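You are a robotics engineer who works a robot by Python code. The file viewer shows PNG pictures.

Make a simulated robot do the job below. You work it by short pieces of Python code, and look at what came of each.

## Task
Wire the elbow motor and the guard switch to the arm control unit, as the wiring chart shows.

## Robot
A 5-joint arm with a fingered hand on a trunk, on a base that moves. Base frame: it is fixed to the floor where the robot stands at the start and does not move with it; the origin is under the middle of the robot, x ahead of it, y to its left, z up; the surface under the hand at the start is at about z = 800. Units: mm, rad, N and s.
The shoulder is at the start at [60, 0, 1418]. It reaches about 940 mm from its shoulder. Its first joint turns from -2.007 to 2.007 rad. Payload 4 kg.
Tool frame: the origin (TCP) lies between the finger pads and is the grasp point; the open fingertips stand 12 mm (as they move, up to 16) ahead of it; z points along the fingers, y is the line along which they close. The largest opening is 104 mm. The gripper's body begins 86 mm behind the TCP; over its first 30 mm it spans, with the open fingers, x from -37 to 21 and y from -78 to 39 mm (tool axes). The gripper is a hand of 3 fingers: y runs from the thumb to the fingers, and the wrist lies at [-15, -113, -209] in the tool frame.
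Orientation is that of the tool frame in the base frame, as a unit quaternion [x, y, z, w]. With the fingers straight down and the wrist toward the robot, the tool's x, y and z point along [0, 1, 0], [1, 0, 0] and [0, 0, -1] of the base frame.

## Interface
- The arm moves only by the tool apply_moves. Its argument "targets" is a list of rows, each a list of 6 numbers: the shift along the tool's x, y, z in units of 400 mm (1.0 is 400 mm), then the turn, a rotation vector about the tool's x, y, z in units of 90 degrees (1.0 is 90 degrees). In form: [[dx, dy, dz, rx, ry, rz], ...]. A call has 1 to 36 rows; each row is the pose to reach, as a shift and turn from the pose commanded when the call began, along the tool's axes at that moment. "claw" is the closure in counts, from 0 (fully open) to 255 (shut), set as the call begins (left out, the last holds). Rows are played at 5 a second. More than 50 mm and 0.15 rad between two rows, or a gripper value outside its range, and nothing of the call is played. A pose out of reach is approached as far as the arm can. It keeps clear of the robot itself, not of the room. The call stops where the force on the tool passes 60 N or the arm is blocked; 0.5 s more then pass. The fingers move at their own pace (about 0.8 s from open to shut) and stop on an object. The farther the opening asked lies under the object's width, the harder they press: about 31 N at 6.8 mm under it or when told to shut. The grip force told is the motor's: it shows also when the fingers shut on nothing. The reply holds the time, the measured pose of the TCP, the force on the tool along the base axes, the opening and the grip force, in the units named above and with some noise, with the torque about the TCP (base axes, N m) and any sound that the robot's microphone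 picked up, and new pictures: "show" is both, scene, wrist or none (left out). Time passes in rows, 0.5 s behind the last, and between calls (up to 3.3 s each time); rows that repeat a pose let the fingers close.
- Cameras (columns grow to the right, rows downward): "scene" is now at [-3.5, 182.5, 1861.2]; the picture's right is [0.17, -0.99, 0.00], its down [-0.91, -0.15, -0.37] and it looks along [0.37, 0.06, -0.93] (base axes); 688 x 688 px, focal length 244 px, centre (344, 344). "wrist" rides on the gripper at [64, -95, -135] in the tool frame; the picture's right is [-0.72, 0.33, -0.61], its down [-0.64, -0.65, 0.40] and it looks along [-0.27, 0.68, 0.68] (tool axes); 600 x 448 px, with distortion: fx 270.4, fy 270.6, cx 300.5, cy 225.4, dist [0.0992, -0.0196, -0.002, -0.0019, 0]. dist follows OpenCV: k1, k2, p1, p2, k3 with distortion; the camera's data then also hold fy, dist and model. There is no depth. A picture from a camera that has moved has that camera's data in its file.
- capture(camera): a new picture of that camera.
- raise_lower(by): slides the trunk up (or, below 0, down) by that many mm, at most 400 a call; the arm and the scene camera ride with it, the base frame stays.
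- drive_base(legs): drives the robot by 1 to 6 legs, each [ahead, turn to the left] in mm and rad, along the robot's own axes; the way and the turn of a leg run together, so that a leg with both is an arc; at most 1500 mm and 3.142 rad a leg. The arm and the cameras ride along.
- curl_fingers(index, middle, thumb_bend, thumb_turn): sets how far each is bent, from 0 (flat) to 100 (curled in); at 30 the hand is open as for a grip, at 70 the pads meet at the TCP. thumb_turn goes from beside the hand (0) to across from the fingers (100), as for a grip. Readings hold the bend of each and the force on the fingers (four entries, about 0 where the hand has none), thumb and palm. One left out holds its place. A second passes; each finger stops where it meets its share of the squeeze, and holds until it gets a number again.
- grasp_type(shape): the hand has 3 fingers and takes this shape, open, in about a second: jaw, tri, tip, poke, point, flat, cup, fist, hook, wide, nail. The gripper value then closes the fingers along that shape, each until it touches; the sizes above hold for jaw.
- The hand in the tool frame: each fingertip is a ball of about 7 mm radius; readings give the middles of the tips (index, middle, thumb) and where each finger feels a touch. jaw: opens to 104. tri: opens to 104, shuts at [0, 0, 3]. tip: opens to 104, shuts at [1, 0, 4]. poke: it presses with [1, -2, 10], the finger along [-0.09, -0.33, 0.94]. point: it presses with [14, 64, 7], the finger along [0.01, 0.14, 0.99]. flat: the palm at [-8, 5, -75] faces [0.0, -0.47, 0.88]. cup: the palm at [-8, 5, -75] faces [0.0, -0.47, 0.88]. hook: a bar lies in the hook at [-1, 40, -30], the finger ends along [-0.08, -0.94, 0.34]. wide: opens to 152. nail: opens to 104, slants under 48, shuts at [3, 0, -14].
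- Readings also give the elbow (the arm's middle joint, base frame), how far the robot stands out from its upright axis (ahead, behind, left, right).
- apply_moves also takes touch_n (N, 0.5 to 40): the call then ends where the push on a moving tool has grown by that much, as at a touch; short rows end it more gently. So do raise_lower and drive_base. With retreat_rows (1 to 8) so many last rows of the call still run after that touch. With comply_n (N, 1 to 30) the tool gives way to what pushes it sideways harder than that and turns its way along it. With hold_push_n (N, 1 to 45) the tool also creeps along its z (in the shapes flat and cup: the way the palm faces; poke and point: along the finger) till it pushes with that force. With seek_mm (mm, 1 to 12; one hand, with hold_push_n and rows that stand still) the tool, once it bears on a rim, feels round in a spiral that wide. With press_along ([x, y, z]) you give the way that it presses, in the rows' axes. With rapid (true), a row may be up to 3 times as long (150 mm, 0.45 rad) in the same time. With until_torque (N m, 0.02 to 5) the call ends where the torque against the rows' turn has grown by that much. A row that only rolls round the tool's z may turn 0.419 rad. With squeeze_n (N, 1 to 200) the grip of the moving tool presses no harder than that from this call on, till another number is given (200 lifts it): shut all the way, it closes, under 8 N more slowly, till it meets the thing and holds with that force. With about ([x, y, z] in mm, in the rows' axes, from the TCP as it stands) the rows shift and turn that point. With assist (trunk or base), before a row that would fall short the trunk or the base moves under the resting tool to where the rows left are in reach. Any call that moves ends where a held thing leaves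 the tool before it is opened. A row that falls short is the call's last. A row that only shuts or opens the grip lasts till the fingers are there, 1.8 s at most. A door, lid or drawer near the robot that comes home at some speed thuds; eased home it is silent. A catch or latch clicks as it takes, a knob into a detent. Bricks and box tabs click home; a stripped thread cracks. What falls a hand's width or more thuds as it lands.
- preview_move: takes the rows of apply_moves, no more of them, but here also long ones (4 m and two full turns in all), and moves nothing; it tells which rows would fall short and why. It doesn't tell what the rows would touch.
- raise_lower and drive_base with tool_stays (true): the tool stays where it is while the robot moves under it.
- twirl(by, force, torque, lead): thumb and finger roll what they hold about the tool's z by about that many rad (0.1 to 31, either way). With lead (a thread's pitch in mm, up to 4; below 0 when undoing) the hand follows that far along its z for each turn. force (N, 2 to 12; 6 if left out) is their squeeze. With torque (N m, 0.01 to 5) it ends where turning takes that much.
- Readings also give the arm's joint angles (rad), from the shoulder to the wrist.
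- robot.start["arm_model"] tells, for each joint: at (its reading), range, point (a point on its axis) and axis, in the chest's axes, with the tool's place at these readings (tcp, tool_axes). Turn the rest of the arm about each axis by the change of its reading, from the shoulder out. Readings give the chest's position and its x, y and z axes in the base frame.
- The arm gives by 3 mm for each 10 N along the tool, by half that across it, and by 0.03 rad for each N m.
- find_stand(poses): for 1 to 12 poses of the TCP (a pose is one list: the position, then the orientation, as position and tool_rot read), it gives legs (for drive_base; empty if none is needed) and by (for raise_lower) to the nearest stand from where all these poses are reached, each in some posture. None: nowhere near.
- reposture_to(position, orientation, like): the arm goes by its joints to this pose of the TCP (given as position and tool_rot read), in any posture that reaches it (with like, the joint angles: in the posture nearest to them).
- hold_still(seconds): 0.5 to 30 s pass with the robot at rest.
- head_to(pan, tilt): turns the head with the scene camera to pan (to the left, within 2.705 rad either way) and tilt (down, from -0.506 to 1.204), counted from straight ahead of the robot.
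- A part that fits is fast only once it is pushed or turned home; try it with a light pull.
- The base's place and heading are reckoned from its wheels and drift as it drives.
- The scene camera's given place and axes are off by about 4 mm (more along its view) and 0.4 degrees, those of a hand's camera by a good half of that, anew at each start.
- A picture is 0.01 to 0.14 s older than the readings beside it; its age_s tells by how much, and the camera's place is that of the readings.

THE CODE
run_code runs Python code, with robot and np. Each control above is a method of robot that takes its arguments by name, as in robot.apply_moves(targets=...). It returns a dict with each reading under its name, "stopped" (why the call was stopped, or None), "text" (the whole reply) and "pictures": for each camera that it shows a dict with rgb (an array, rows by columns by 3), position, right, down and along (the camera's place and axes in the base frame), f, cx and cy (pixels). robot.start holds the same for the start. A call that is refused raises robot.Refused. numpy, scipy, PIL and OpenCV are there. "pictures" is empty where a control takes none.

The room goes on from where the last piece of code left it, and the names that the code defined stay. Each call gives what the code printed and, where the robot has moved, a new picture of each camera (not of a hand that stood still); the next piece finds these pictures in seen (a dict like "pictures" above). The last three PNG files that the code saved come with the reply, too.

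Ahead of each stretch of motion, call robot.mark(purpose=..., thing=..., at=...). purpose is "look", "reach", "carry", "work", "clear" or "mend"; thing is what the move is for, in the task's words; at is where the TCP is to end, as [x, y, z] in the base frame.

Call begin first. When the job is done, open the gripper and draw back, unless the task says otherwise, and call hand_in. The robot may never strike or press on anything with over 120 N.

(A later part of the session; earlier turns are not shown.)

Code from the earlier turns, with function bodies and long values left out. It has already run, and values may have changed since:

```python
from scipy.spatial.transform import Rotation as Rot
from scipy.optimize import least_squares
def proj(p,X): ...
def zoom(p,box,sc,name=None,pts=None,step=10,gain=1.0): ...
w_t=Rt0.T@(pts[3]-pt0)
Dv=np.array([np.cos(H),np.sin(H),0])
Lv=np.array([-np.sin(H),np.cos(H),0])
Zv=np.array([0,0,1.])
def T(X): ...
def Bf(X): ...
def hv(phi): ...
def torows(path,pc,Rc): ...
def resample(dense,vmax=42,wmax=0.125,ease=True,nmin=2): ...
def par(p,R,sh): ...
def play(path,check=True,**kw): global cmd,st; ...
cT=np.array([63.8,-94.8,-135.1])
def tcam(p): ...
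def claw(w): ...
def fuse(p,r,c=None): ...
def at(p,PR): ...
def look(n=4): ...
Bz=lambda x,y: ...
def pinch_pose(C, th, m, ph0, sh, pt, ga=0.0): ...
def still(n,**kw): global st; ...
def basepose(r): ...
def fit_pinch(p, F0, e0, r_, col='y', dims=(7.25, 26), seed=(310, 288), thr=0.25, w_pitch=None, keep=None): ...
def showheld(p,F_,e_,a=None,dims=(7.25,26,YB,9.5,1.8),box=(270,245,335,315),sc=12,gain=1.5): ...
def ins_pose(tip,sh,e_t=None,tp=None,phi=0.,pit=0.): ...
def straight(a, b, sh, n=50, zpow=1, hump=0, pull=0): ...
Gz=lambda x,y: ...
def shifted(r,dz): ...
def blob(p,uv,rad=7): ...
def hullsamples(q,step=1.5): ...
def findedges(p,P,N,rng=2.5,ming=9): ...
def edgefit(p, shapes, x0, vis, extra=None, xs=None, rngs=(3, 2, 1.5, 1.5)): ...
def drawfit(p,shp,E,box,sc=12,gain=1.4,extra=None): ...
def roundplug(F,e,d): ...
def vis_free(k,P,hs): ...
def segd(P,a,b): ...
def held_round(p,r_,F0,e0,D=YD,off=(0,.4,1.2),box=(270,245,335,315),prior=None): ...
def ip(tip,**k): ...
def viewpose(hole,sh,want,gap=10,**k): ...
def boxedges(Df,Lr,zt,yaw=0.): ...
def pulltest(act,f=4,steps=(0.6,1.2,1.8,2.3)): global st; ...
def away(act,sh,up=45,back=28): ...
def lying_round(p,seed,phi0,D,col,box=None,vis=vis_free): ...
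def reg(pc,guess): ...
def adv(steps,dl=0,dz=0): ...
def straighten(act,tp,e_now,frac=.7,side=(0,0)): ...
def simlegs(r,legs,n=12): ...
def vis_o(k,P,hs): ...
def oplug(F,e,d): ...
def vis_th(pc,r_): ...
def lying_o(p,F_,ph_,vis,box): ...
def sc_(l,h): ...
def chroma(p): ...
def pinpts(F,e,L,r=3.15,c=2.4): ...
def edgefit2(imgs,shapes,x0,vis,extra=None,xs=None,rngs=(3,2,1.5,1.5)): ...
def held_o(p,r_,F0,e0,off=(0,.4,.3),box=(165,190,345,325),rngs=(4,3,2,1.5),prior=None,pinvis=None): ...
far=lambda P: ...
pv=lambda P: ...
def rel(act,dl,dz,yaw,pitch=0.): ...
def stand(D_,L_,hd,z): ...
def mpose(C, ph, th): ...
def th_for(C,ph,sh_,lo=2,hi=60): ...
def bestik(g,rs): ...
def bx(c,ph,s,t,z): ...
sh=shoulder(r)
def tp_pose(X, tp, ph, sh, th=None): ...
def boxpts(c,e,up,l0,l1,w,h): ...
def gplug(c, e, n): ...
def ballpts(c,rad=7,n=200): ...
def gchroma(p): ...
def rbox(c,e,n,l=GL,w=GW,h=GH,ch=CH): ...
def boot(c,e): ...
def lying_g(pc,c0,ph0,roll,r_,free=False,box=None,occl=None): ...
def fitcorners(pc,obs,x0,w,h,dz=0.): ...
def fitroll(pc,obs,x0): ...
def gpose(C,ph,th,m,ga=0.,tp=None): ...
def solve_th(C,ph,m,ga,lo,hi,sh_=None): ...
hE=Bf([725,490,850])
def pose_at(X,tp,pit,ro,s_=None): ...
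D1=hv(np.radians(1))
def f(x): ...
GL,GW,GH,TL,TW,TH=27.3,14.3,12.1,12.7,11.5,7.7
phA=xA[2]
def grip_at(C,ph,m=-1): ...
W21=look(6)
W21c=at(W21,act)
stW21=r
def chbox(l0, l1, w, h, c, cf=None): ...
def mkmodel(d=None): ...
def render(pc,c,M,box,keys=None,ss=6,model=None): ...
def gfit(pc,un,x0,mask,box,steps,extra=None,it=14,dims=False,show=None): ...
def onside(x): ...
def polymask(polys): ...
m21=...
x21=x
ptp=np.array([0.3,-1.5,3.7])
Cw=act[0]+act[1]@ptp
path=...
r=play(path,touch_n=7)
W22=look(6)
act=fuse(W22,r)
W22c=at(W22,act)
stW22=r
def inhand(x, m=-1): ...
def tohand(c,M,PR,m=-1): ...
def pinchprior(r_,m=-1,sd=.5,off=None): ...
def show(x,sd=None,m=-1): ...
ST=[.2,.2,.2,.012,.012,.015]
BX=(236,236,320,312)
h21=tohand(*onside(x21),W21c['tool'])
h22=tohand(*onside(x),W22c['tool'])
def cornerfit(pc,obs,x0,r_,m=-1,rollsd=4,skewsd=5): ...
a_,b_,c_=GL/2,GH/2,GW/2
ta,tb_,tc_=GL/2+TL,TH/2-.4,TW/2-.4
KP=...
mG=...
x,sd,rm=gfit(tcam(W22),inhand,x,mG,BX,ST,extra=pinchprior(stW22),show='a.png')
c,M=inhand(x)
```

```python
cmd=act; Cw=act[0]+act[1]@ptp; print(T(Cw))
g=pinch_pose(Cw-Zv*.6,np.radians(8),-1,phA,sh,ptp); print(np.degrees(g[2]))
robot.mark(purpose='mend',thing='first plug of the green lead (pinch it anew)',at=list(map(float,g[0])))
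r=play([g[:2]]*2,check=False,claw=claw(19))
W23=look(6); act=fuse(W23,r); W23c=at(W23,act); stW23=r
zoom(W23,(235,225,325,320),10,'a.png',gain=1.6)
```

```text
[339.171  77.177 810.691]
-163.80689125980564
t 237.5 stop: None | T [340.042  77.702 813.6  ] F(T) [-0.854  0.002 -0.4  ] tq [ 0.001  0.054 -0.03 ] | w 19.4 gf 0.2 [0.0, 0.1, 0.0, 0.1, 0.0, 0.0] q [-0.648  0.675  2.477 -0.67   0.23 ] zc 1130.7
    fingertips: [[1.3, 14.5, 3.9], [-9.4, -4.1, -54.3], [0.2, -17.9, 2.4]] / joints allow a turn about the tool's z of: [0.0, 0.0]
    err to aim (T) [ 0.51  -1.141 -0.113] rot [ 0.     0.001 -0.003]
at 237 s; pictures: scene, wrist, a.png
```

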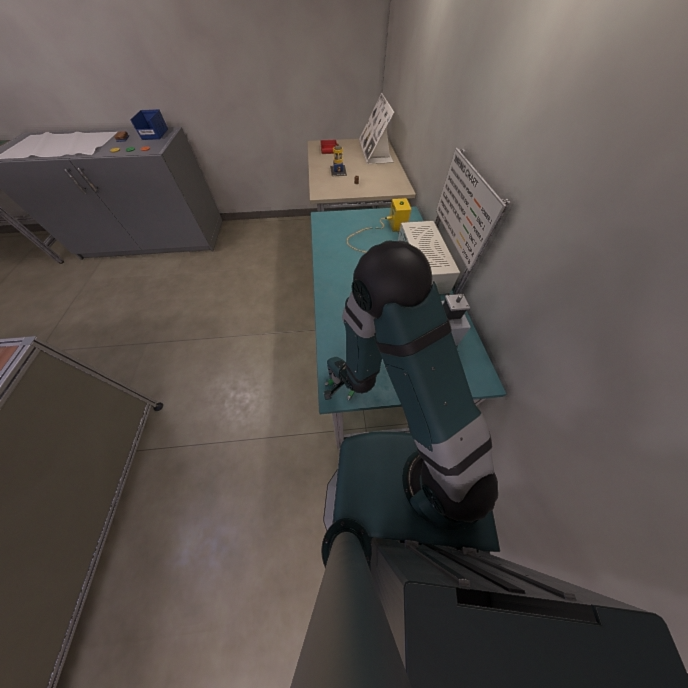

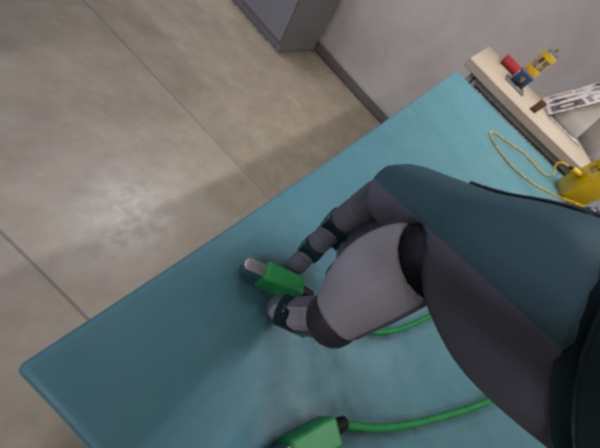

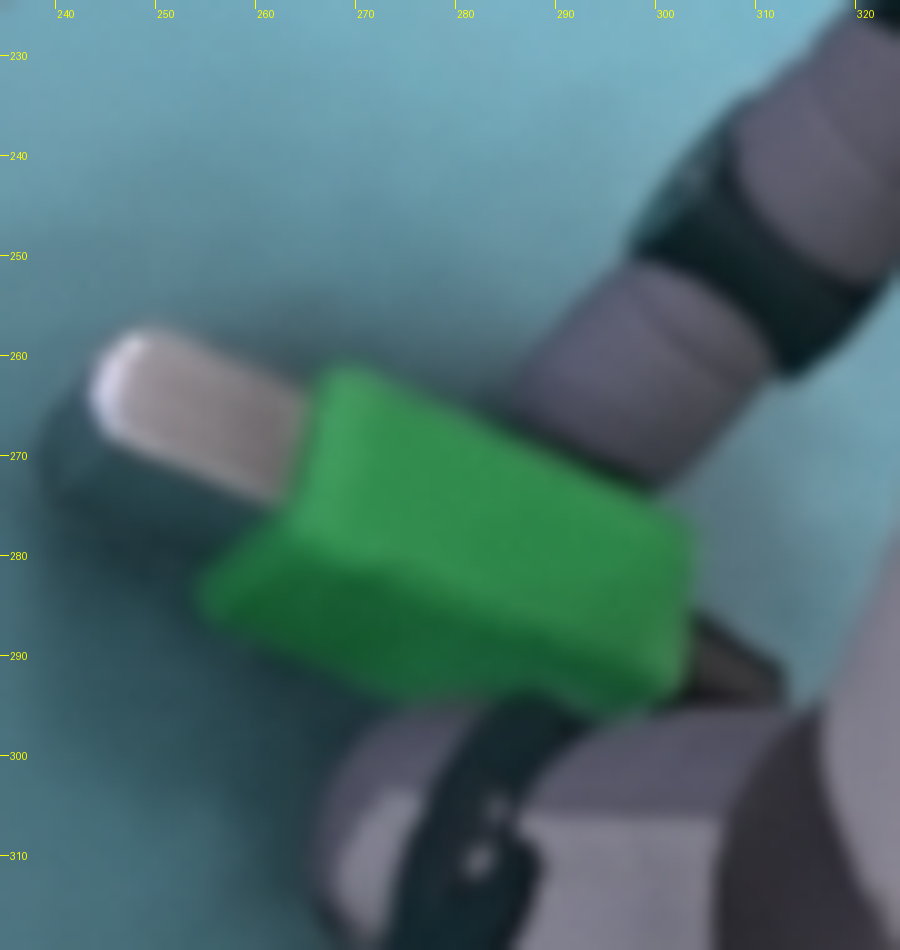

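```python
KP['rtn']=(-a_,b_,c_)
def rolled(x):
    e=hv(x[2]); M=np.array([e,np.cross(Zv,e),Zv]).T@Rot.from_rotvec([x[3],0,0]).as_matrix()
    return Bf([x[0],x[1],801.3+GW/2*abs(np.cos(x[3]))+GH/2*abs(np.sin(x[3]))]),M
ob=dict(ftn=(264.5,278),ftf=(268,260),fbn=(253.5,284.5),rtf=(304.5,276),rtn=(301.5,292.5),ttn=(243,266),ttf=(247.5,256),tbn=(237.5,271))
def f(x):
    c,M=rolled(x); return np.concatenate([proj(W23c,c+M@np.array(KP[k]))[0]-uv for k,uv in ob.items()])
o=least_squares(f,[338,77,np.radians(-160),-.1]); print(o.x[:2],np.degrees(o.x[2:]),np.round(o.fun,1))
m23=polymask([[(262,298),(276,292.5),(288,291.5),(296,293),(301,283),(322,290),(322,330),(262,330)],[(283,263),(296,243),(322,263),(301,273.5)]])
x,sd,rm=gfit(W23c,rolled,o.x,m23,(230,240,320,312),[.2,.2,.012,.015],show='a.png'); print(x[:2],np.degrees(x[2:]),rm); x23=x
show(tohand(*rolled(x),act)); print(stW23['fingertips'])
```

```text
[335.257  74.374] [-151.93    -3.102] [-1.6 -0.9  0.1 -0.5  0.4 -0.4  0.6 -0.2  0.4  0.7  0.6  0.1 -0.4  0.1  0.   1. ]
[335.405  73.57 ] [-152.201    1.262] 2.713965745368177
c [ 5.406 -2.358  5.14 ] lean 8.0 skew -11.8 roll 1.3 tip [30.946 -7.76   8.727] 
[[1.3, 14.5, 3.9], [-9.4, -4.1, -54.3], [0.2, -17.9, 2.4]]
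at 237 s; pictures: a.png
```

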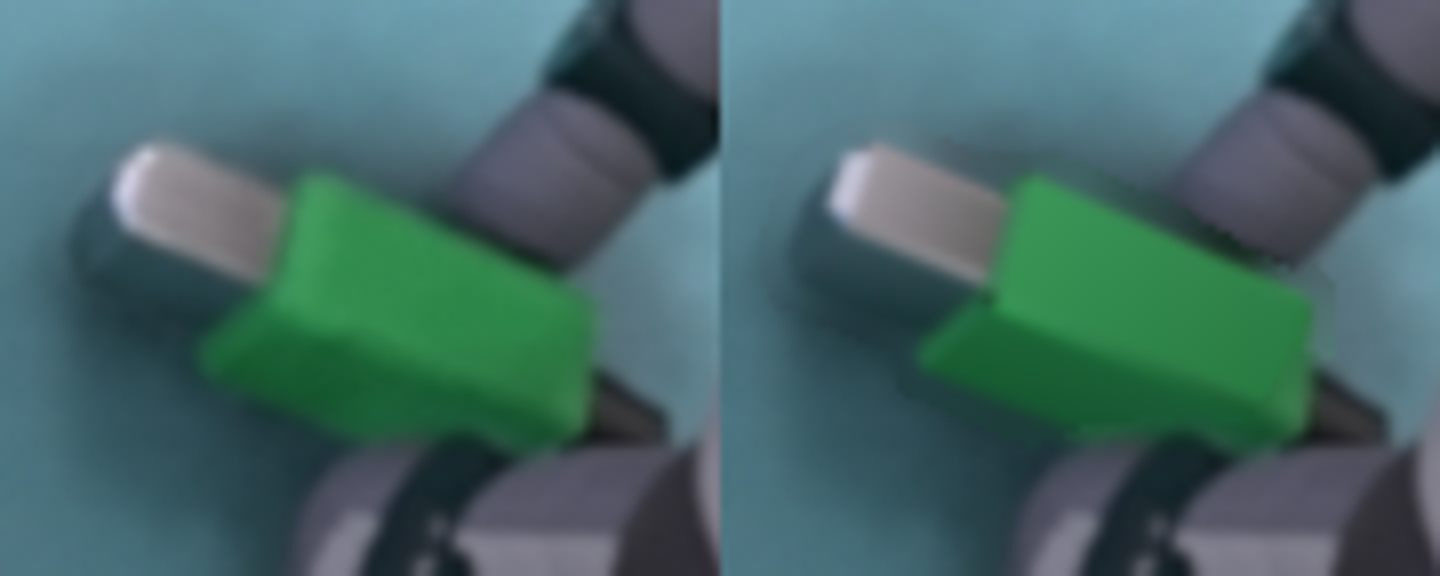

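```python
cmd=act; Cw=act[0]+act[1]@np.array([2.6,-1.7,3.7]); Cw[2]=809.6
g=pinch_pose(Cw,np.radians(7.5),-1,phA,sh,ptp); print(np.degrees(g[2]))
robot.mark(purpose='reach',thing='first plug of the green lead',at=list(map(float,g[0])))
r=play([g[:2]],check=False)
r=still(4,claw=255,squeeze_n=7)
W24=look(6); act=fuse(W24,r); W24c=at(W24,act); stW24=r
zoom(W24,(235,225,325,320),10,'a.png',gain=1.6)
```

```text
-162.81854849777508
t 238.2 stop: None | T [336.057  75.794 813.3  ] F(T) [0.493 0.397 0.1  ] tq [-0.014  0.037 -0.01 ] | w 17.7 gf 0.0 [0.1, 0.0, 0.0, 0.1, 0.0, 0.0] q [-0.654  0.667  2.471 -0.649  0.211] zc 1130.8
    fingertips: [[0.3, 16.9, 4.6], [-7.8, -4.1, -49.0], [0.2, -17.9, 2.4]] / joints allow a turn about the tool's z of: [0.0, 0.0]
    err to aim (T) [-2.334 -0.89   0.071] rot [-0.004 -0.004  0.   ]
t 239.6 stop: None | T [335.8    75.912 813.4  ] F(T) [ 0.209 -0.562  0.5  ] tq [-0.05  -0.008 -0.02 ] | w 9.4 gf 7.4 [6.6, 0.0, 0.0, 0.0, 6.5, 0.1] q [-0.656  0.667  2.471 -0.649  0.211] zc 1130.8
    mean force: [0.18, 0.05, 0.18] / fingertips: [[0.4, 10.5, 3.9], [-8.6, -3.0, -53.9], [-0.1, -13.4, 3.0]] / touch: [[0.0, 5.6, 3.9], -, [0.9, -6.9, 3.1]] / joints allow a turn about the tool's z of: [0.0, 0.0]
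at 240 s; pictures: scene, wrist, a.png
```

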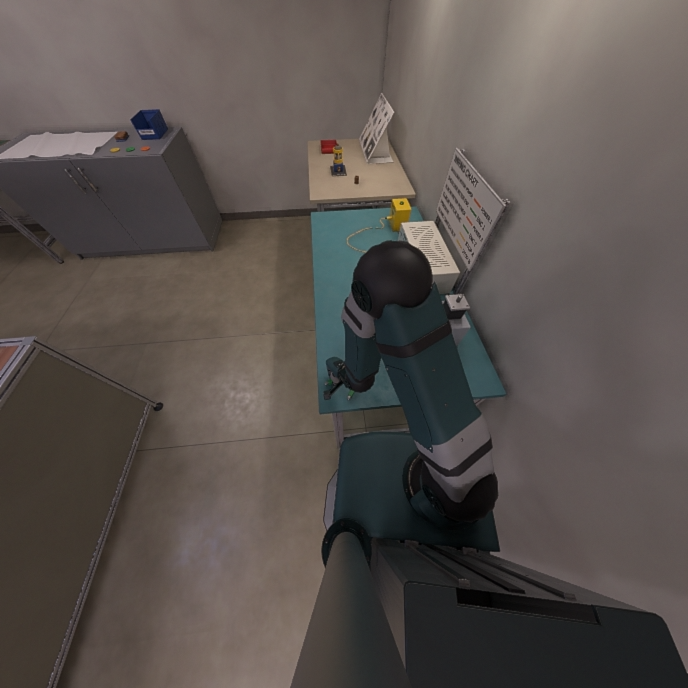

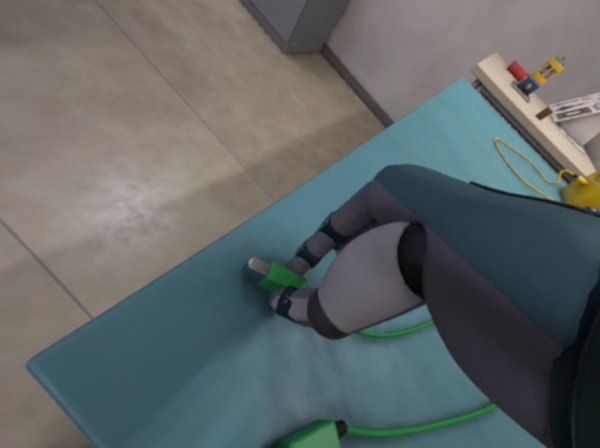

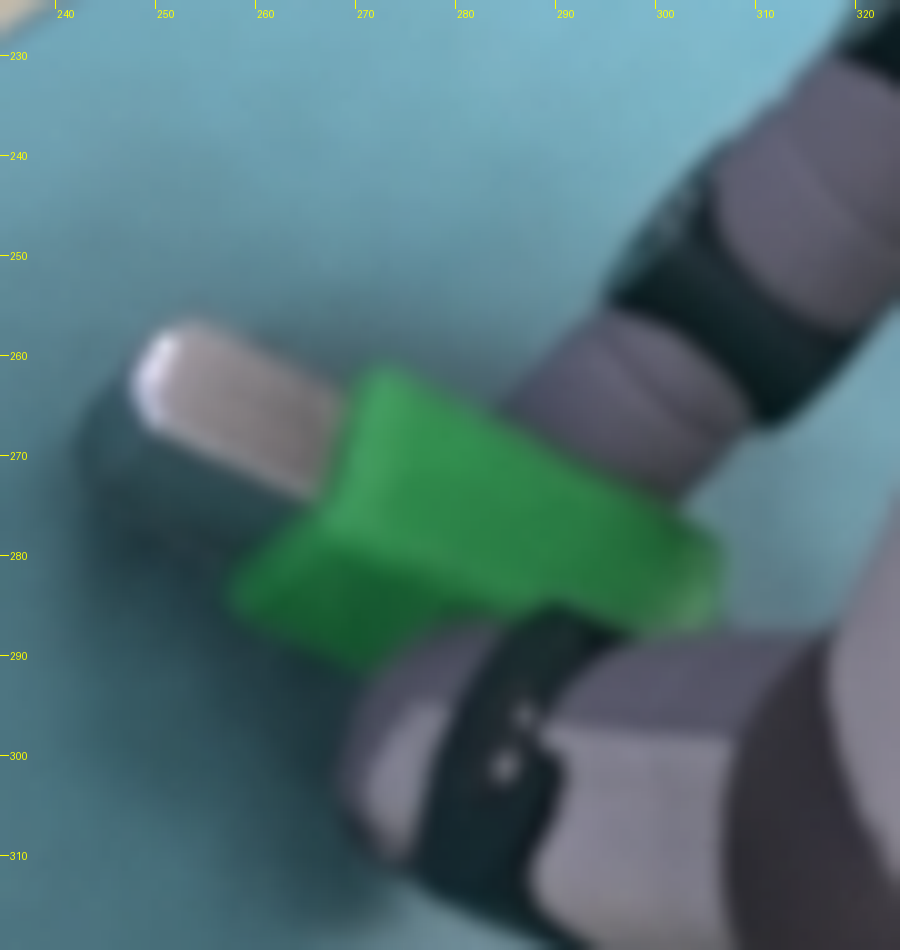

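```python
mG=polymask([[(264,296),(276,284.5),(290,282.5),(300,286),(320,284),(320,330),(264,330)],[(282,265),(296,243),(322,263),(303,276)]])
x,sd,rm=gfit(W24c,rolled,x23+[0,0,-.03,0],mG,(232,238,320,312),[.2,.2,.012,.015],show='a.png'); print(x[:2],np.degrees(x[2:]),rm); x24=x
h24=tohand(*rolled(x),act); show(h24)
x,sd,rm=gfit(tcam(W24),inhand,h24,mG,(232,238,320,312),ST,extra=pinchprior(stW24)); show(x,sd); print(rm); h24f=x
```

```text
[333.529  75.052] [-152.1      1.202] 3.132419650034133
c [ 3.348 -0.497  5.672] lean 7.3 skew -10.7 roll 1.0 tip [29.032 -5.376  8.967] 
c [ 3.959 -1.569  4.163] lean 5.8 skew -11.6 roll 2.1 tip [29.641 -6.851  6.79 ] ('sd', array([0.162, 0.261, 0.355]), array([0.644, 0.443, 0.981]))
3.2592601287504657
at 240 s; pictures: a.png
```

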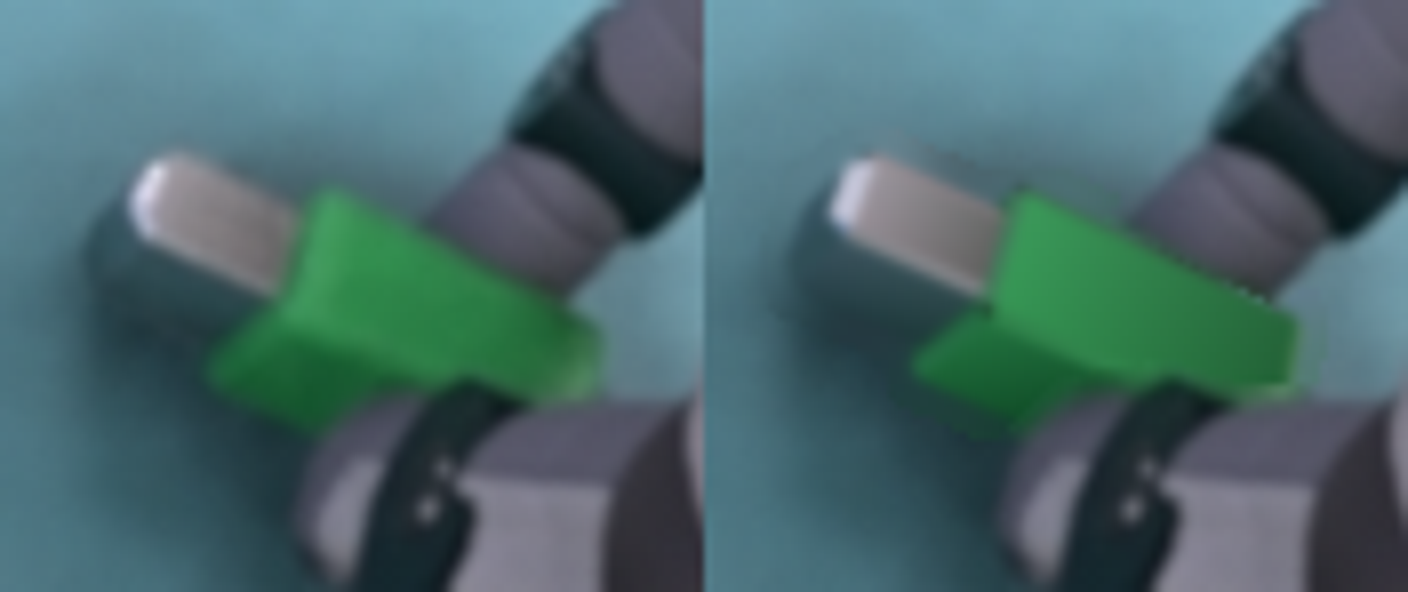

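```python
cmd=act; Cw=act[0]+act[1]@ptp; print(T(Cw)); c_t,M_t=inhand(h24)
way=((2,0,8.5),(5.5,4,11.5),(6,10,15.5),(5.5,17,19.5),(4.2,22,22.3),(2.6,24,23))
path=[pinch_pose(Cw+Zv*dz+Lv*dl,np.radians(t),-1,phA,sh,ptp)[:2] for dz,dl,t in way]
p_,R_=path[-1]; e_=R_@M_t[:,0]; W_=p_+R_@w_t-sh
print('plug heading',np.degrees(np.arctan2(e_@Lv,e_@Dv))%360,'arm plane',np.degrees(np.arctan2(W_@Lv,W_@Dv)),'lowest corner',min((p_+R_@q_)[2] for q_ in gplug(c_t,M_t[:,0],M_t[:,1])[0]))
g=pinch_pose(Cw+Lv*24,np.radians(7.5),-1,phA,sh,ptp); W_=g[0]+g[1]@w_t-sh; print('hand heading',np.degrees(g[2])%360,np.degrees(np.arctan2(W_@Lv,W_@Dv)))
```

```text
[336.951  75.068 810.149]
plug heading 187.7130389992745 arm plane 114.04515293517572 lowest corner 801.4078910508191
hand heading 195.8171115629777 115.64222888071919
at 240 s; pictures: none, as the robot has not moved
```

```python
robot.mark(purpose='mend',thing='first plug of the green lead (turn it on the table)',at=list(map(float,path[-1][0])))
r=play(path,touch_n=3)
C2=Cw+Lv*24
back=[cmd,cmd]+[pinch_pose(C2+Zv*dz,np.radians(t),-1,phA,sh,ptp)[:2] for dz,t in ((2.6,20),(2.4,15.5),(2,11),(1.4,8.3),(1.2,7.5))]
r=play(back,claw=claw(24))
W25=look(6); act=fuse(W25,r); W25c=at(W25,act); stW25=r
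zoom(W25,(235,225,325,320),10,'a.png',gain=1.6)
```

```text
t 241.2 stop: None | T [339.141  99.346 814.2  ] F(T) [ 0.222 -0.024  0.1  ] tq [-0.032 -0.001  0.   ] | w 9.4 gf 7.1 [6.4, 0.0, 0.0, 0.0, 6.5, 0.0] q [-0.602  0.733  2.471 -0.808  0.611] zc 1130.8
    fingertips: [[0.4, 10.5, 3.9], [-7.8, -2.9, -58.1], [-0.1, -13.4, 3.0]] / touch: [[-0.4, 6.1, 3.9], -, [1.9, -6.7, 3.3]] / joints allow a turn about the tool's z of: [0.0, 0.0]
    err to aim (T) [ 0.383 -1.119 -1.838] rot [ 0.002  0.    -0.001]
t 243.6 stop: None | T [337.217 101.938 814.3  ] F(T) [-0.632 -0.022  0.7  ] tq [-0.018 -0.039  0.   ] | w 23.1 gf 0.1 [0.0, 0.0, 0.1, 0.1, 0.0, 0.0] q [-0.63   0.679  2.41  -0.609  0.213] zc 1130.8
    fingertips: [[0.3, 19.4, 4.8], [-9.8, -3.6, -47.9], [-1.2, -19.6, 3.0]] / joints allow a turn about the tool's z of: [0.0, 0.0]
    err to aim (T) [-0.076  1.213 -0.678] rot [ 0.004  0.003 -0.005]
at 244 s; pictures: scene, wrist, a.png
```

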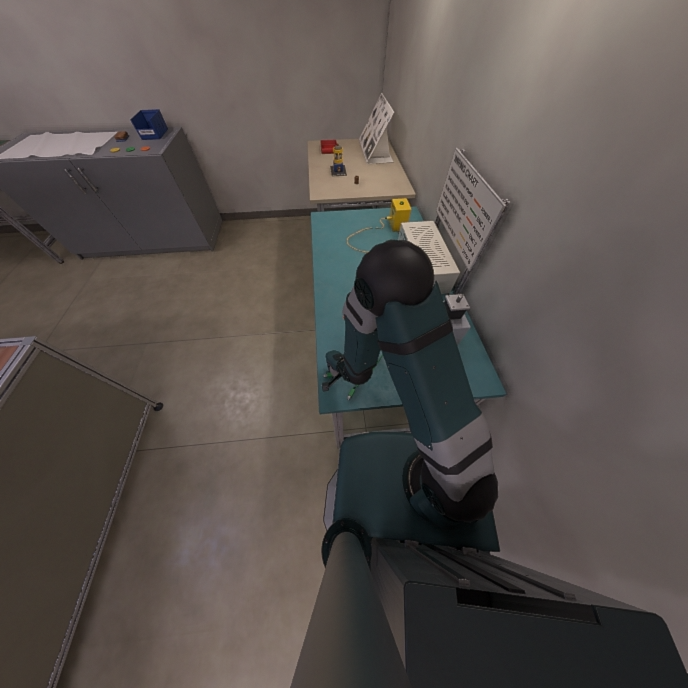

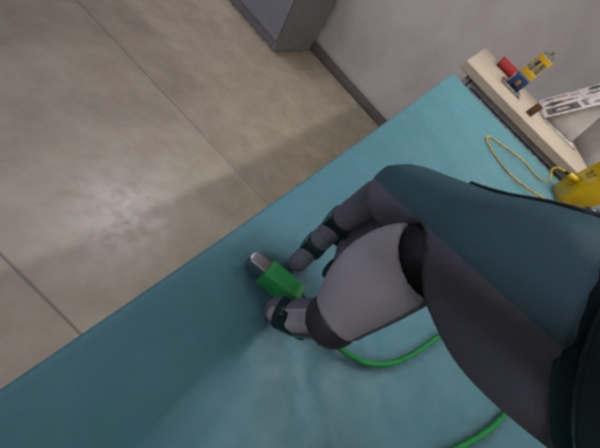

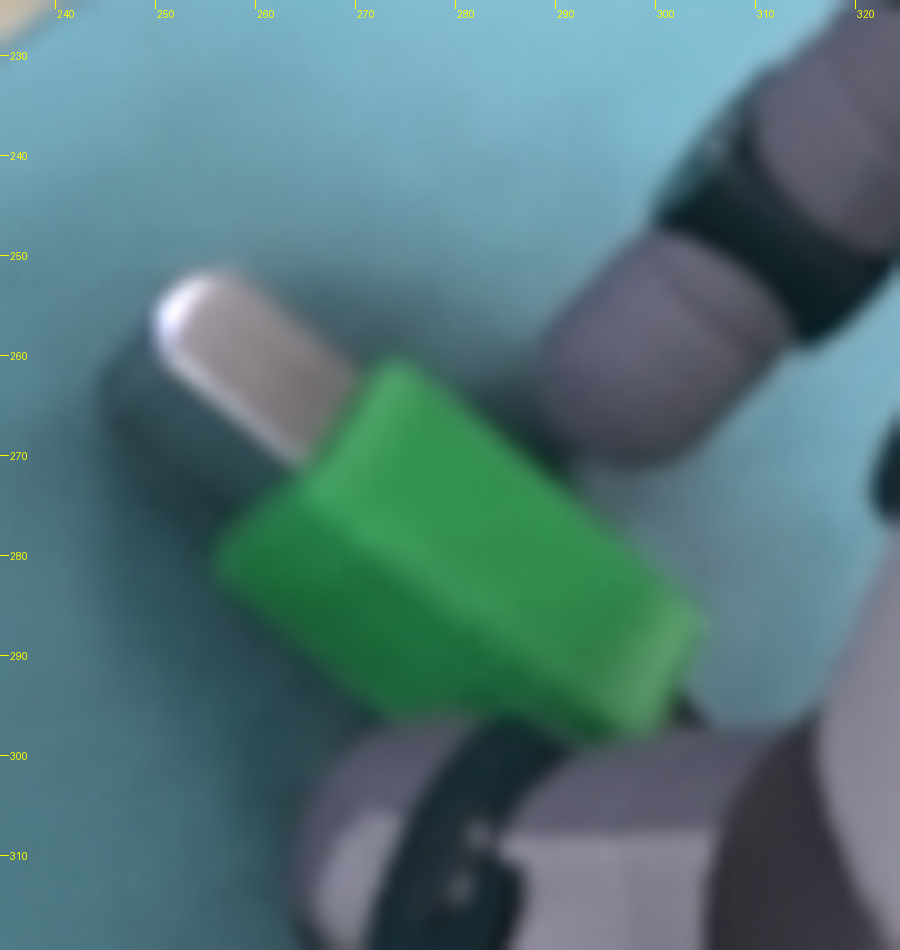

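```python
ob=dict(ftn=(266.5,274),ftf=(274,259),fbn=(255,280.5),rtf=(306,286),ttn=(249,258),ttf=(256,250),tbn=(243.5,264))
def f(x):
    c,M=rolled(x); return np.concatenate([proj(W25c,c+M@np.array(KP[k]))[0]-uv for k,uv in ob.items()])
o=least_squares(f,[336,100,np.radians(-170),0]); print(o.x[:2],np.degrees(o.x[2:]),np.round(o.fun,1))
m25=polymask([[(262,300),(274,294.5),(286,294.5),(298,298),(301,291),(322,294),(322,330),(262,330)],[(286.5,258),(296,243),(322,258),(300,273),(289,269)]])
x,sd,rm=gfit(W25c,rolled,o.x,m25,(232,238,320,312),[.2,.2,.012,.015],show='a.png'); print(x[:2],np.degrees(x[2:]),rm); x25=x
show(tohand(*rolled(x),act))
def insolve(h,tip,D_,m=-1,w=(1,1,.6),rollgoal=0.,qlim=(2.0,2.985),s_=None,x0=(.72,2.9)):
    c,M=inhand(h,m); tp=c+M[:,0]*(GL/2+TL); L_=np.cross(Zv,D_)
    def err(v):
        p,R=pose_at(tip,tp,v[0],v[1],s_); e=R@M[:,0]; wv=R@M[:,2]
        return np.array([np.arcsin(e@L_),np.arcsin(e[2]),np.arcsin(wv[2])])
    o=least_squares(lambda v:(err(v)-[0,0,rollgoal])*w,x0,bounds=([0,qlim[0]],[1.6,qlim[1]]))
    return pose_at(tip,tp,*o.x,s_),np.degrees(err(o.x)),o.x
for t in (9,7.5,6,4.5):
    g=pinch_pose(act[0]+act[1]@ptp,np.radians(t),-1,phA,sh,ptp); h=tohand(*rolled(x25),g[:2]); print(t,np.degrees(h[3:]),insolve(h,hE,D1,rollgoal=np.radians(3))[1:])
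```

```text
[334.738  99.328] [-170.189   -1.345] [-1.8 -1.1  0.4  0.2  0.5  0.2  0.6 -0.1  0.7 -0.1 -0.3  0.5 -0.1  0.4]
[334.17   99.023] [-169.117    0.817] 3.217081920413807
c [ 3.56  -2.209  6.508] lean 7.5 skew 4.8 roll 1.1 tip [29.593 -0.017  9.947] 
9 [9.    2.681 0.817] (array([2.553, 3.214, 4.942]), array([0.723, 2.985]))
7.5 [7.5   4.778 0.817] (array([0.862, 1.482, 3.888]), array([0.707, 2.985]))
6 [6.    6.912 0.817] (array([-0.304,  0.224,  3.134]), array([0.695, 2.971]))
4.5 [4.5   9.077 0.817] (array([-0.345,  0.252,  3.152]), array([0.691, 2.924]))
at 244 s; pictures: a.png
```

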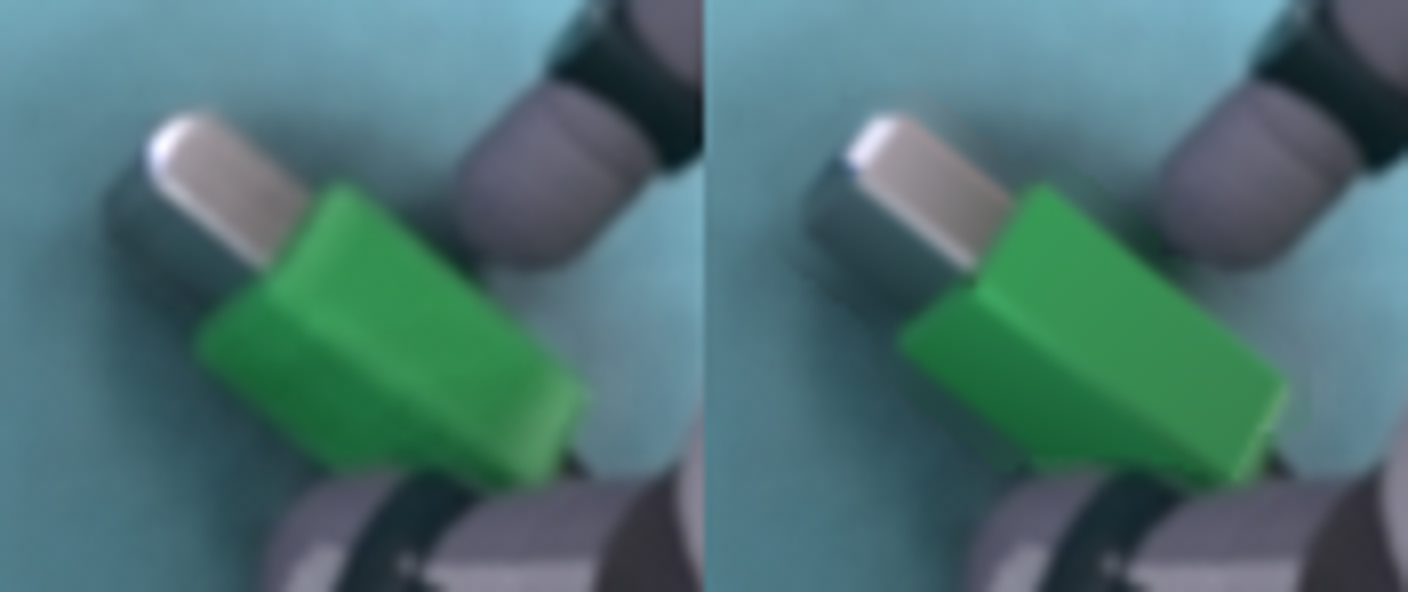

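```python
cmd=act; c_,M_=rolled(x25); Cw=c_-M_[:,0]*2.0; Cw[2]=809.7
g=pinch_pose(Cw,np.radians(6),-1,phA,sh,ptp); print(T(g[0]-act[0]))
robot.mark(purpose='reach',thing='first plug of the green lead',at=list(map(float,g[0])))
r=play([g[:2]],check=False)
r=still(4,claw=255,squeeze_n=12)
W26=look(6); act=fuse(W26,r); W26c=at(W26,act); stW26=r
mG=polymask([[(264,296),(276,284.5),(290,282.5),(300,286),(320,284),(320,330),(264,330)],[(284,264),(296,243),(322,263),(302,279)]])
x,sd,rm=gfit(W26c,rolled,x25,mG,(232,238,320,312),[.2,.2,.012,.015],show='a.png'); print(x[:2],np.degrees(x[2:]),rm); x26=x
h26=tohand(*rolled(x),act); show(h26)
x,sd,rm=gfit(tcam(W26),inhand,h26,mG,(232,238,320,312),ST,extra=pinchprior(stW26)); show(x,sd); print(rm); h26f=x
print(insolve(h26,hE,D1,rollgoal=np.radians(3))[1:])
```

```text
[-1.478 -1.262 -1.187]
t 244.1 stop: None | T [335.606  99.098 812.5  ] F(T) [-0.222  0.024  0.2  ] tq [-0.013  0.006  0.01 ] | w 23.1 gf 0.0 [0.1, 0.0, 0.0, 0.1, 0.1, 0.0] q [-0.637  0.679  2.402 -0.586  0.173] zc 1130.8
    fingertips: [[0.3, 19.4, 4.8], [-9.8, -3.6, -47.9], [-1.2, -19.6, 3.0]] / joints allow a turn about the tool's z of: [0.0, 0.0]
    err to aim (T) [-0.715 -1.941 -0.848] rot [-0.006 -0.001 -0.   ]
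t 245.8 stop: None | T [335.571  99.192 812.5  ] F(T) [-0.305 -0.327  0.   ] tq [-0.016  0.015  0.02 ] | w 8.7 gf 12.0 [11.3, 0.1, 0.0, 0.0, 11.4, 0.0] q [-0.637  0.679  2.402 -0.586  0.175] zc 1130.8
    mean force: [-0.12, 0.29, 0.29] / fingertips: [[1.7, 8.6, 3.1], [-9.0, -3.9, -53.5], [-0.5, -13.4, 2.3]] / touch: [[0.6, 4.4, 4.1], -, [-0.7, -8.2, 2.0]] / joints allow a turn about the tool's z of: [0.0, 0.0]
[335.268  97.459] [-176.397  -12.137] 4.5119774066488985
c [ 1.228 -2.354  3.422] lean 5.9 skew 14.3 roll -12.5 tip [26.624  4.153  6.066] 
c [ 0.854 -2.425  4.642] lean 8.2 skew 17.1 roll -12.0 tip [25.78   5.317  8.255] ('sd', array([0.114, 0.223, 0.297]), array([0.541, 0.437, 0.7  ]))
4.914505758850352
(array([ 1.752, -0.681,  2.578]), array([0.434, 2.905]))
at 246 s; pictures: scene, wrist, a.png
```

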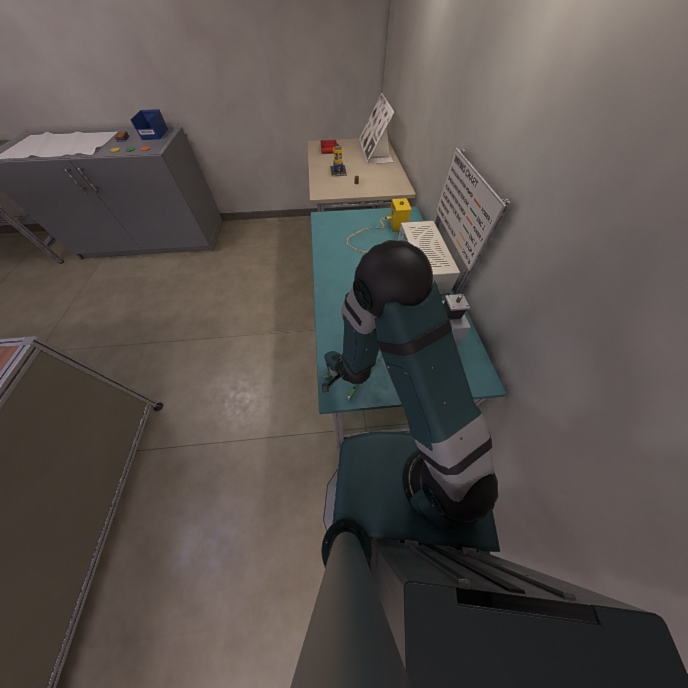

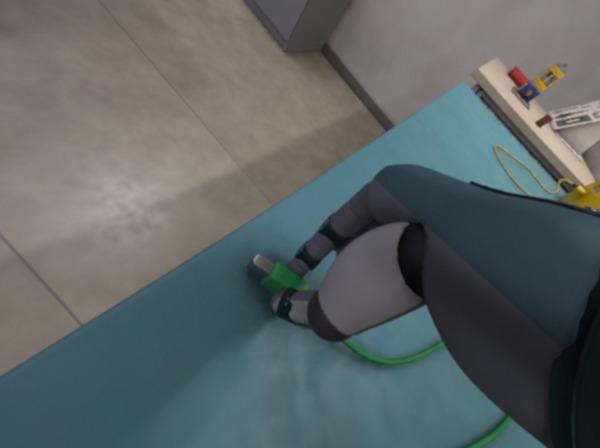

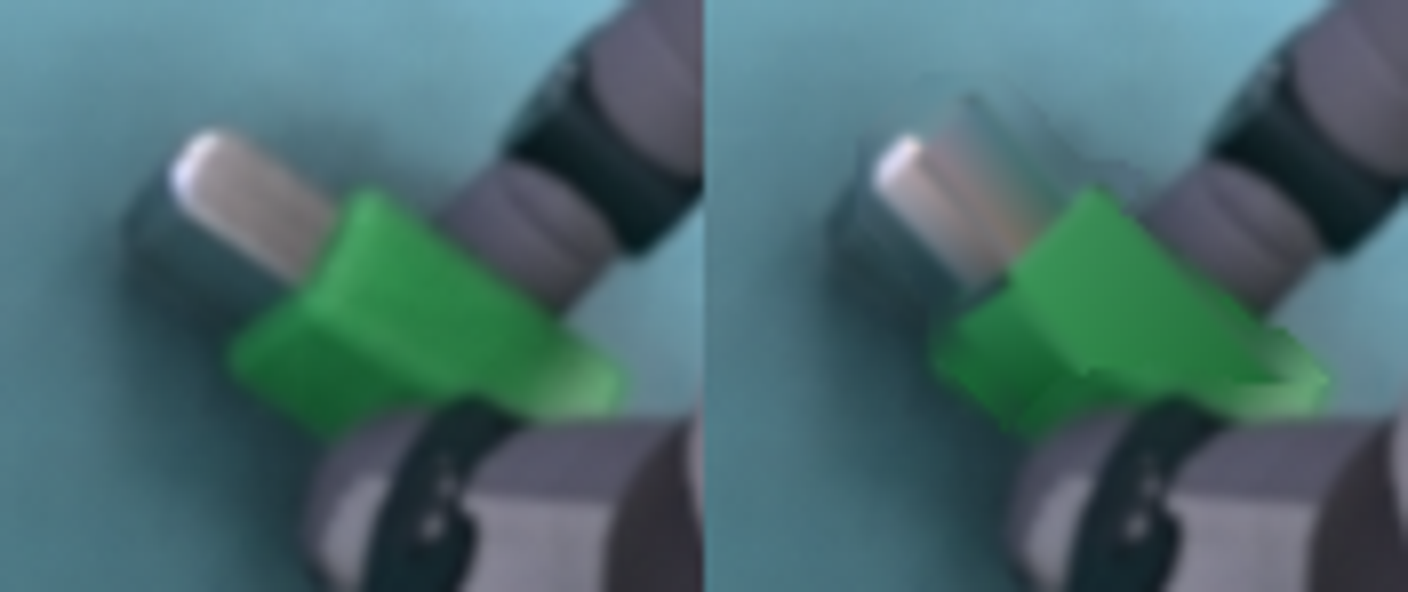

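```python
ob=dict(ftn=(270.5,276),ftf=(277.5,260),fbn=(259.5,282.5),rtf=(311,284),ttn=(252.5,261),ttf=(258.5,252.5),tbn=(246.3,266.5))
def f(x):
    c,M=rolled(x); return np.concatenate([proj(W26c,c+M@np.array(KP[k]))[0]-uv for k,uv in ob.items()])
o=least_squares(f,x25); print(o.x[:2],np.degrees(o.x[2:]),np.round(o.fun,1))
x,sd,rm=gfit(W26c,rolled,o.x,mG,(232,238,320,312),[.2,.2,.012,.015],show='a.png'); print(x[:2],np.degrees(x[2:]),rm); x26=x
h26=tohand(*rolled(x),act); show(h26)
x,sd,rm=gfit(tcam(W26),inhand,h26,mG,(232,238,320,312),ST,extra=pinchprior(stW26)); show(x,sd); print(rm); h26f=x
print(insolve(h26,hE,D1,rollgoal=np.radians(3))[1:])
```

```text
[334.988  98.527] [-162.001   -2.359] [-1.  -0.6  0.2  0.1  0.2 -0.2  0.  -0.   0.6  0.2 -0.2  0.2  0.1  0.5]
[334.599  97.674] [-162.428    1.283] 3.831301221616081
c [ 1.693 -1.939  4.452] lean 6.0 skew 0.3 roll 1.0 tip [27.897 -1.787  7.216] 
c [ 1.715 -2.193  4.547] lean 5.7 skew 0.6 roll 2.2 tip [27.932 -1.927  7.177] ('sd', array([0.15 , 0.258, 0.378]), array([0.762, 0.574, 1.02 ]))
3.797725418559986
(array([-0.102,  5.46 ,  6.284]), array([0.756, 2.985]))
at 246 s; pictures: a.png
```

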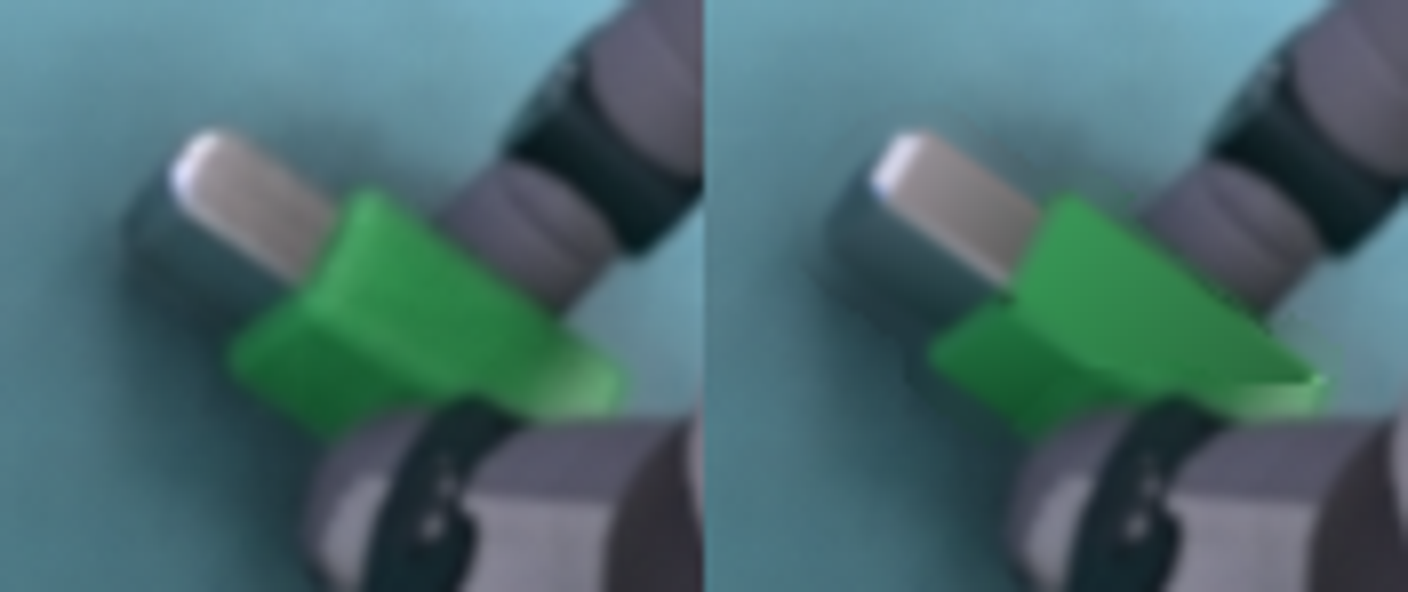

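```python
hG=(h26+h26f)/2; cmd=act
HP=np.array([(0,12,11),(5,47,-35),(14,41,-75),(-15,41,-75),(-15,41,-45),(-30,39,-90),(15,39,-90),(-20,0,4),(28,0,7)],float)
goal,er,v=insolve(hG,hE-D1*95+Zv*18,D1,rollgoal=np.radians(3)); print(er,v)
lift=[(cmd[0]+Zv*k,cmd[1]) for k in (4,12,24)]
dense=straight(lift[-1],goal,sh,n=90,zpow=.5,hump=22)
path=lift+resample(dense,vmax=30,wmax=.135)
for p_,R_ in path: print(T(p_),'low %.0f'%((p_+HP@R_.T)[:,2].min()-800),'cam',T(p_+R_@cT))
print(len(path),robot.preview_move(targets=torows(path,*cmd))['text'])
```

```text
[6.597 5.609 4.444] [0.734 2.985]
[336.043 100.202 816.823] low 6 cam [318.063  -4.434 958.377]
[336.043 100.202 824.823] low 14 cam [318.063  -4.434 966.377]
[336.043 100.202 836.823] low 26 cam [318.063  -4.434 978.377]
[340.675 106.803 841.505] low 31 cam [320.885   4.724 984.675]
[350.036 120.143 846.562] low 36 cam [326.861  23.224 992.778]
[359.538 133.683 850.784] low 40 cam [334.135  42.024 999.992]
[369.188 147.434 854.641] low 44 cam [ 342.722   60.979 1006.741]
[378.992 161.405 858.235] low 47 cam [ 352.613   79.942 1013.081]
[388.953 175.6   861.596] low 50 cam [ 363.764   98.78  1018.993]
[399.072 190.02  864.723] low 52 cam [ 376.115  117.361 1024.42 ]
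[409.355 204.672 867.592] low 54 cam [ 389.598  135.566 1029.281]
[419.795 219.549 870.188] low 56 cam [ 404.095  153.296 1033.509]
[430.394 234.653 872.475] low 57 cam [ 419.504  170.46  1037.005]
[441.145 249.973 874.434] low 59 cam [ 435.676  186.992 1039.7  ]
[452.046 265.507 876.031] low 60 cam [ 452.478  202.841 1041.507]
[463.088 281.242 877.248] low 61 cam [ 469.749  217.978 1042.363]
[474.263 297.166 878.069] low 62 cam [ 487.327  232.394 1042.214]
[485.564 313.269 878.479] low 63 cam [ 505.051  246.098 1041.014]
[496.981 329.539 878.474] low 63 cam [ 522.761  259.117 1038.741]
[508.504 345.96  878.061] low 60 cam [ 540.292  271.495 1035.396]
[520.123 362.517 877.255] low 55 cam [ 557.492  283.293 1030.997]
[531.827 379.195 876.076] low 49 cam [ 574.215  294.583 1025.587]
[543.606 395.98  874.557] low 45 cam [ 590.327  305.446 1019.229]
[555.45  412.857 872.736] low 40 cam [ 605.708  315.975 1012.011]
[567.347 429.811 870.662] low 35 cam [ 620.251  326.268 1004.039]
[579.289 446.828 868.389] low 30 cam [633.869 336.426 995.44 ]
[591.265 463.894 865.974] low 25 cam [646.489 346.553 986.352]
[599.064 475.007 864.358] low 22 cam [654.134 353.17  980.257]
[602.666 480.141 863.607] low 21 cam [657.509 356.242 977.409]
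29 would fall short: row 28, 29 (row 28: the arm can't take that pose from this posture; short by 14.0 mm and 6.109 rad; another posture of the arm reaches the last pose; with assist the robot looks for a place from which the rows are in reach)
fingertips at the last pose, as now bent (base frame): [[733.0, 245.0, 852.0], [704.0, 195.0, 869.0], [729.0, 247.0, 873.0]]
at 246 s; pictures: scene, wrist
```

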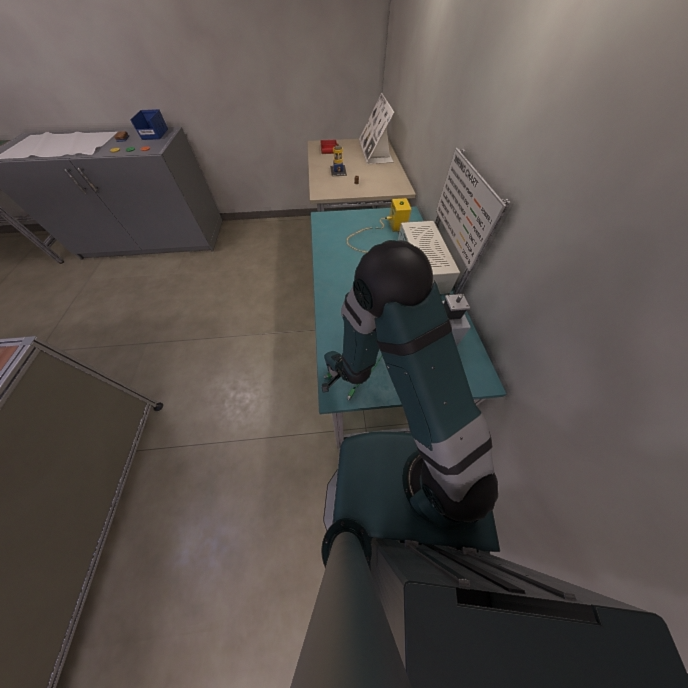

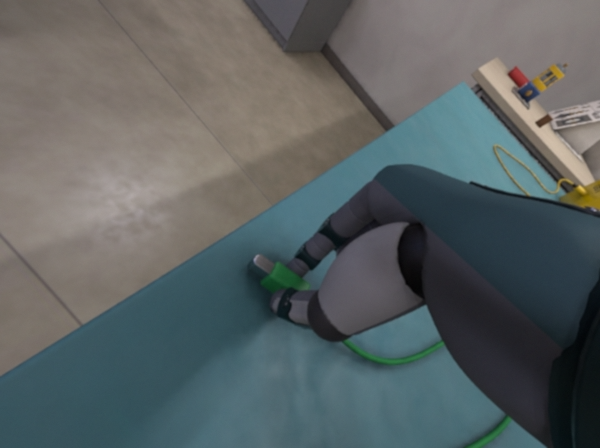

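```python
print([round(par(*g_,sh)[4],3) for g_ in path[-4:]])
for ql in (2.90,2.92,2.93,2.94,2.95,2.96):
    g_,er,v=insolve(hG,hE-D1*95+Zv*18,D1,rollgoal=np.radians(3),qlim=(2,ql),x0=(.72,2.8))
    pth=lift+resample(straight(lift[-1],g_,sh,n=90,zpow=.5,hump=22),vmax=30,wmax=.135)
    print(ql,er,robot.preview_move(targets=torows(pth,*cmd))['text'].split('\n')[0][:150])
```

```text
[np.float64(2.739), np.float64(2.865), np.float64(2.947), np.float64(2.985)]
2.9 [9.603 9.062 5.479] every row is in reach
2.92 [8.896 8.255 5.226] would fall short: row 29 (row 29: the arm can't take that pose from this posture; short by 7.0 mm and 6.144 rad; another posture of the arm reaches th
2.93 [8.542 7.85  5.102] would fall short: row 29 (row 29: the arm can't take that pose from this posture; short by 7.0 mm and 6.144 rad; another posture of the arm reaches th
2.94 [8.189 7.445 4.979] would fall short: row 29 (row 29: the arm can't take that pose from this posture; short by 7.0 mm and 6.144 rad; another posture of the arm reaches th
2.95 [7.835 7.038 4.857] would fall short: row 29 (row 29: the arm can't take that pose from this posture; short by 7.0 mm and 6.144 rad; another posture of the arm reaches th
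2.96 [7.481 6.631 4.738] would fall short: row 29 (row 29: the arm can't take that pose from this posture; short by 7.0 mm and 6.144 rad; another posture of the arm reaches th
at 246 s; pictures: scene, wrist
```

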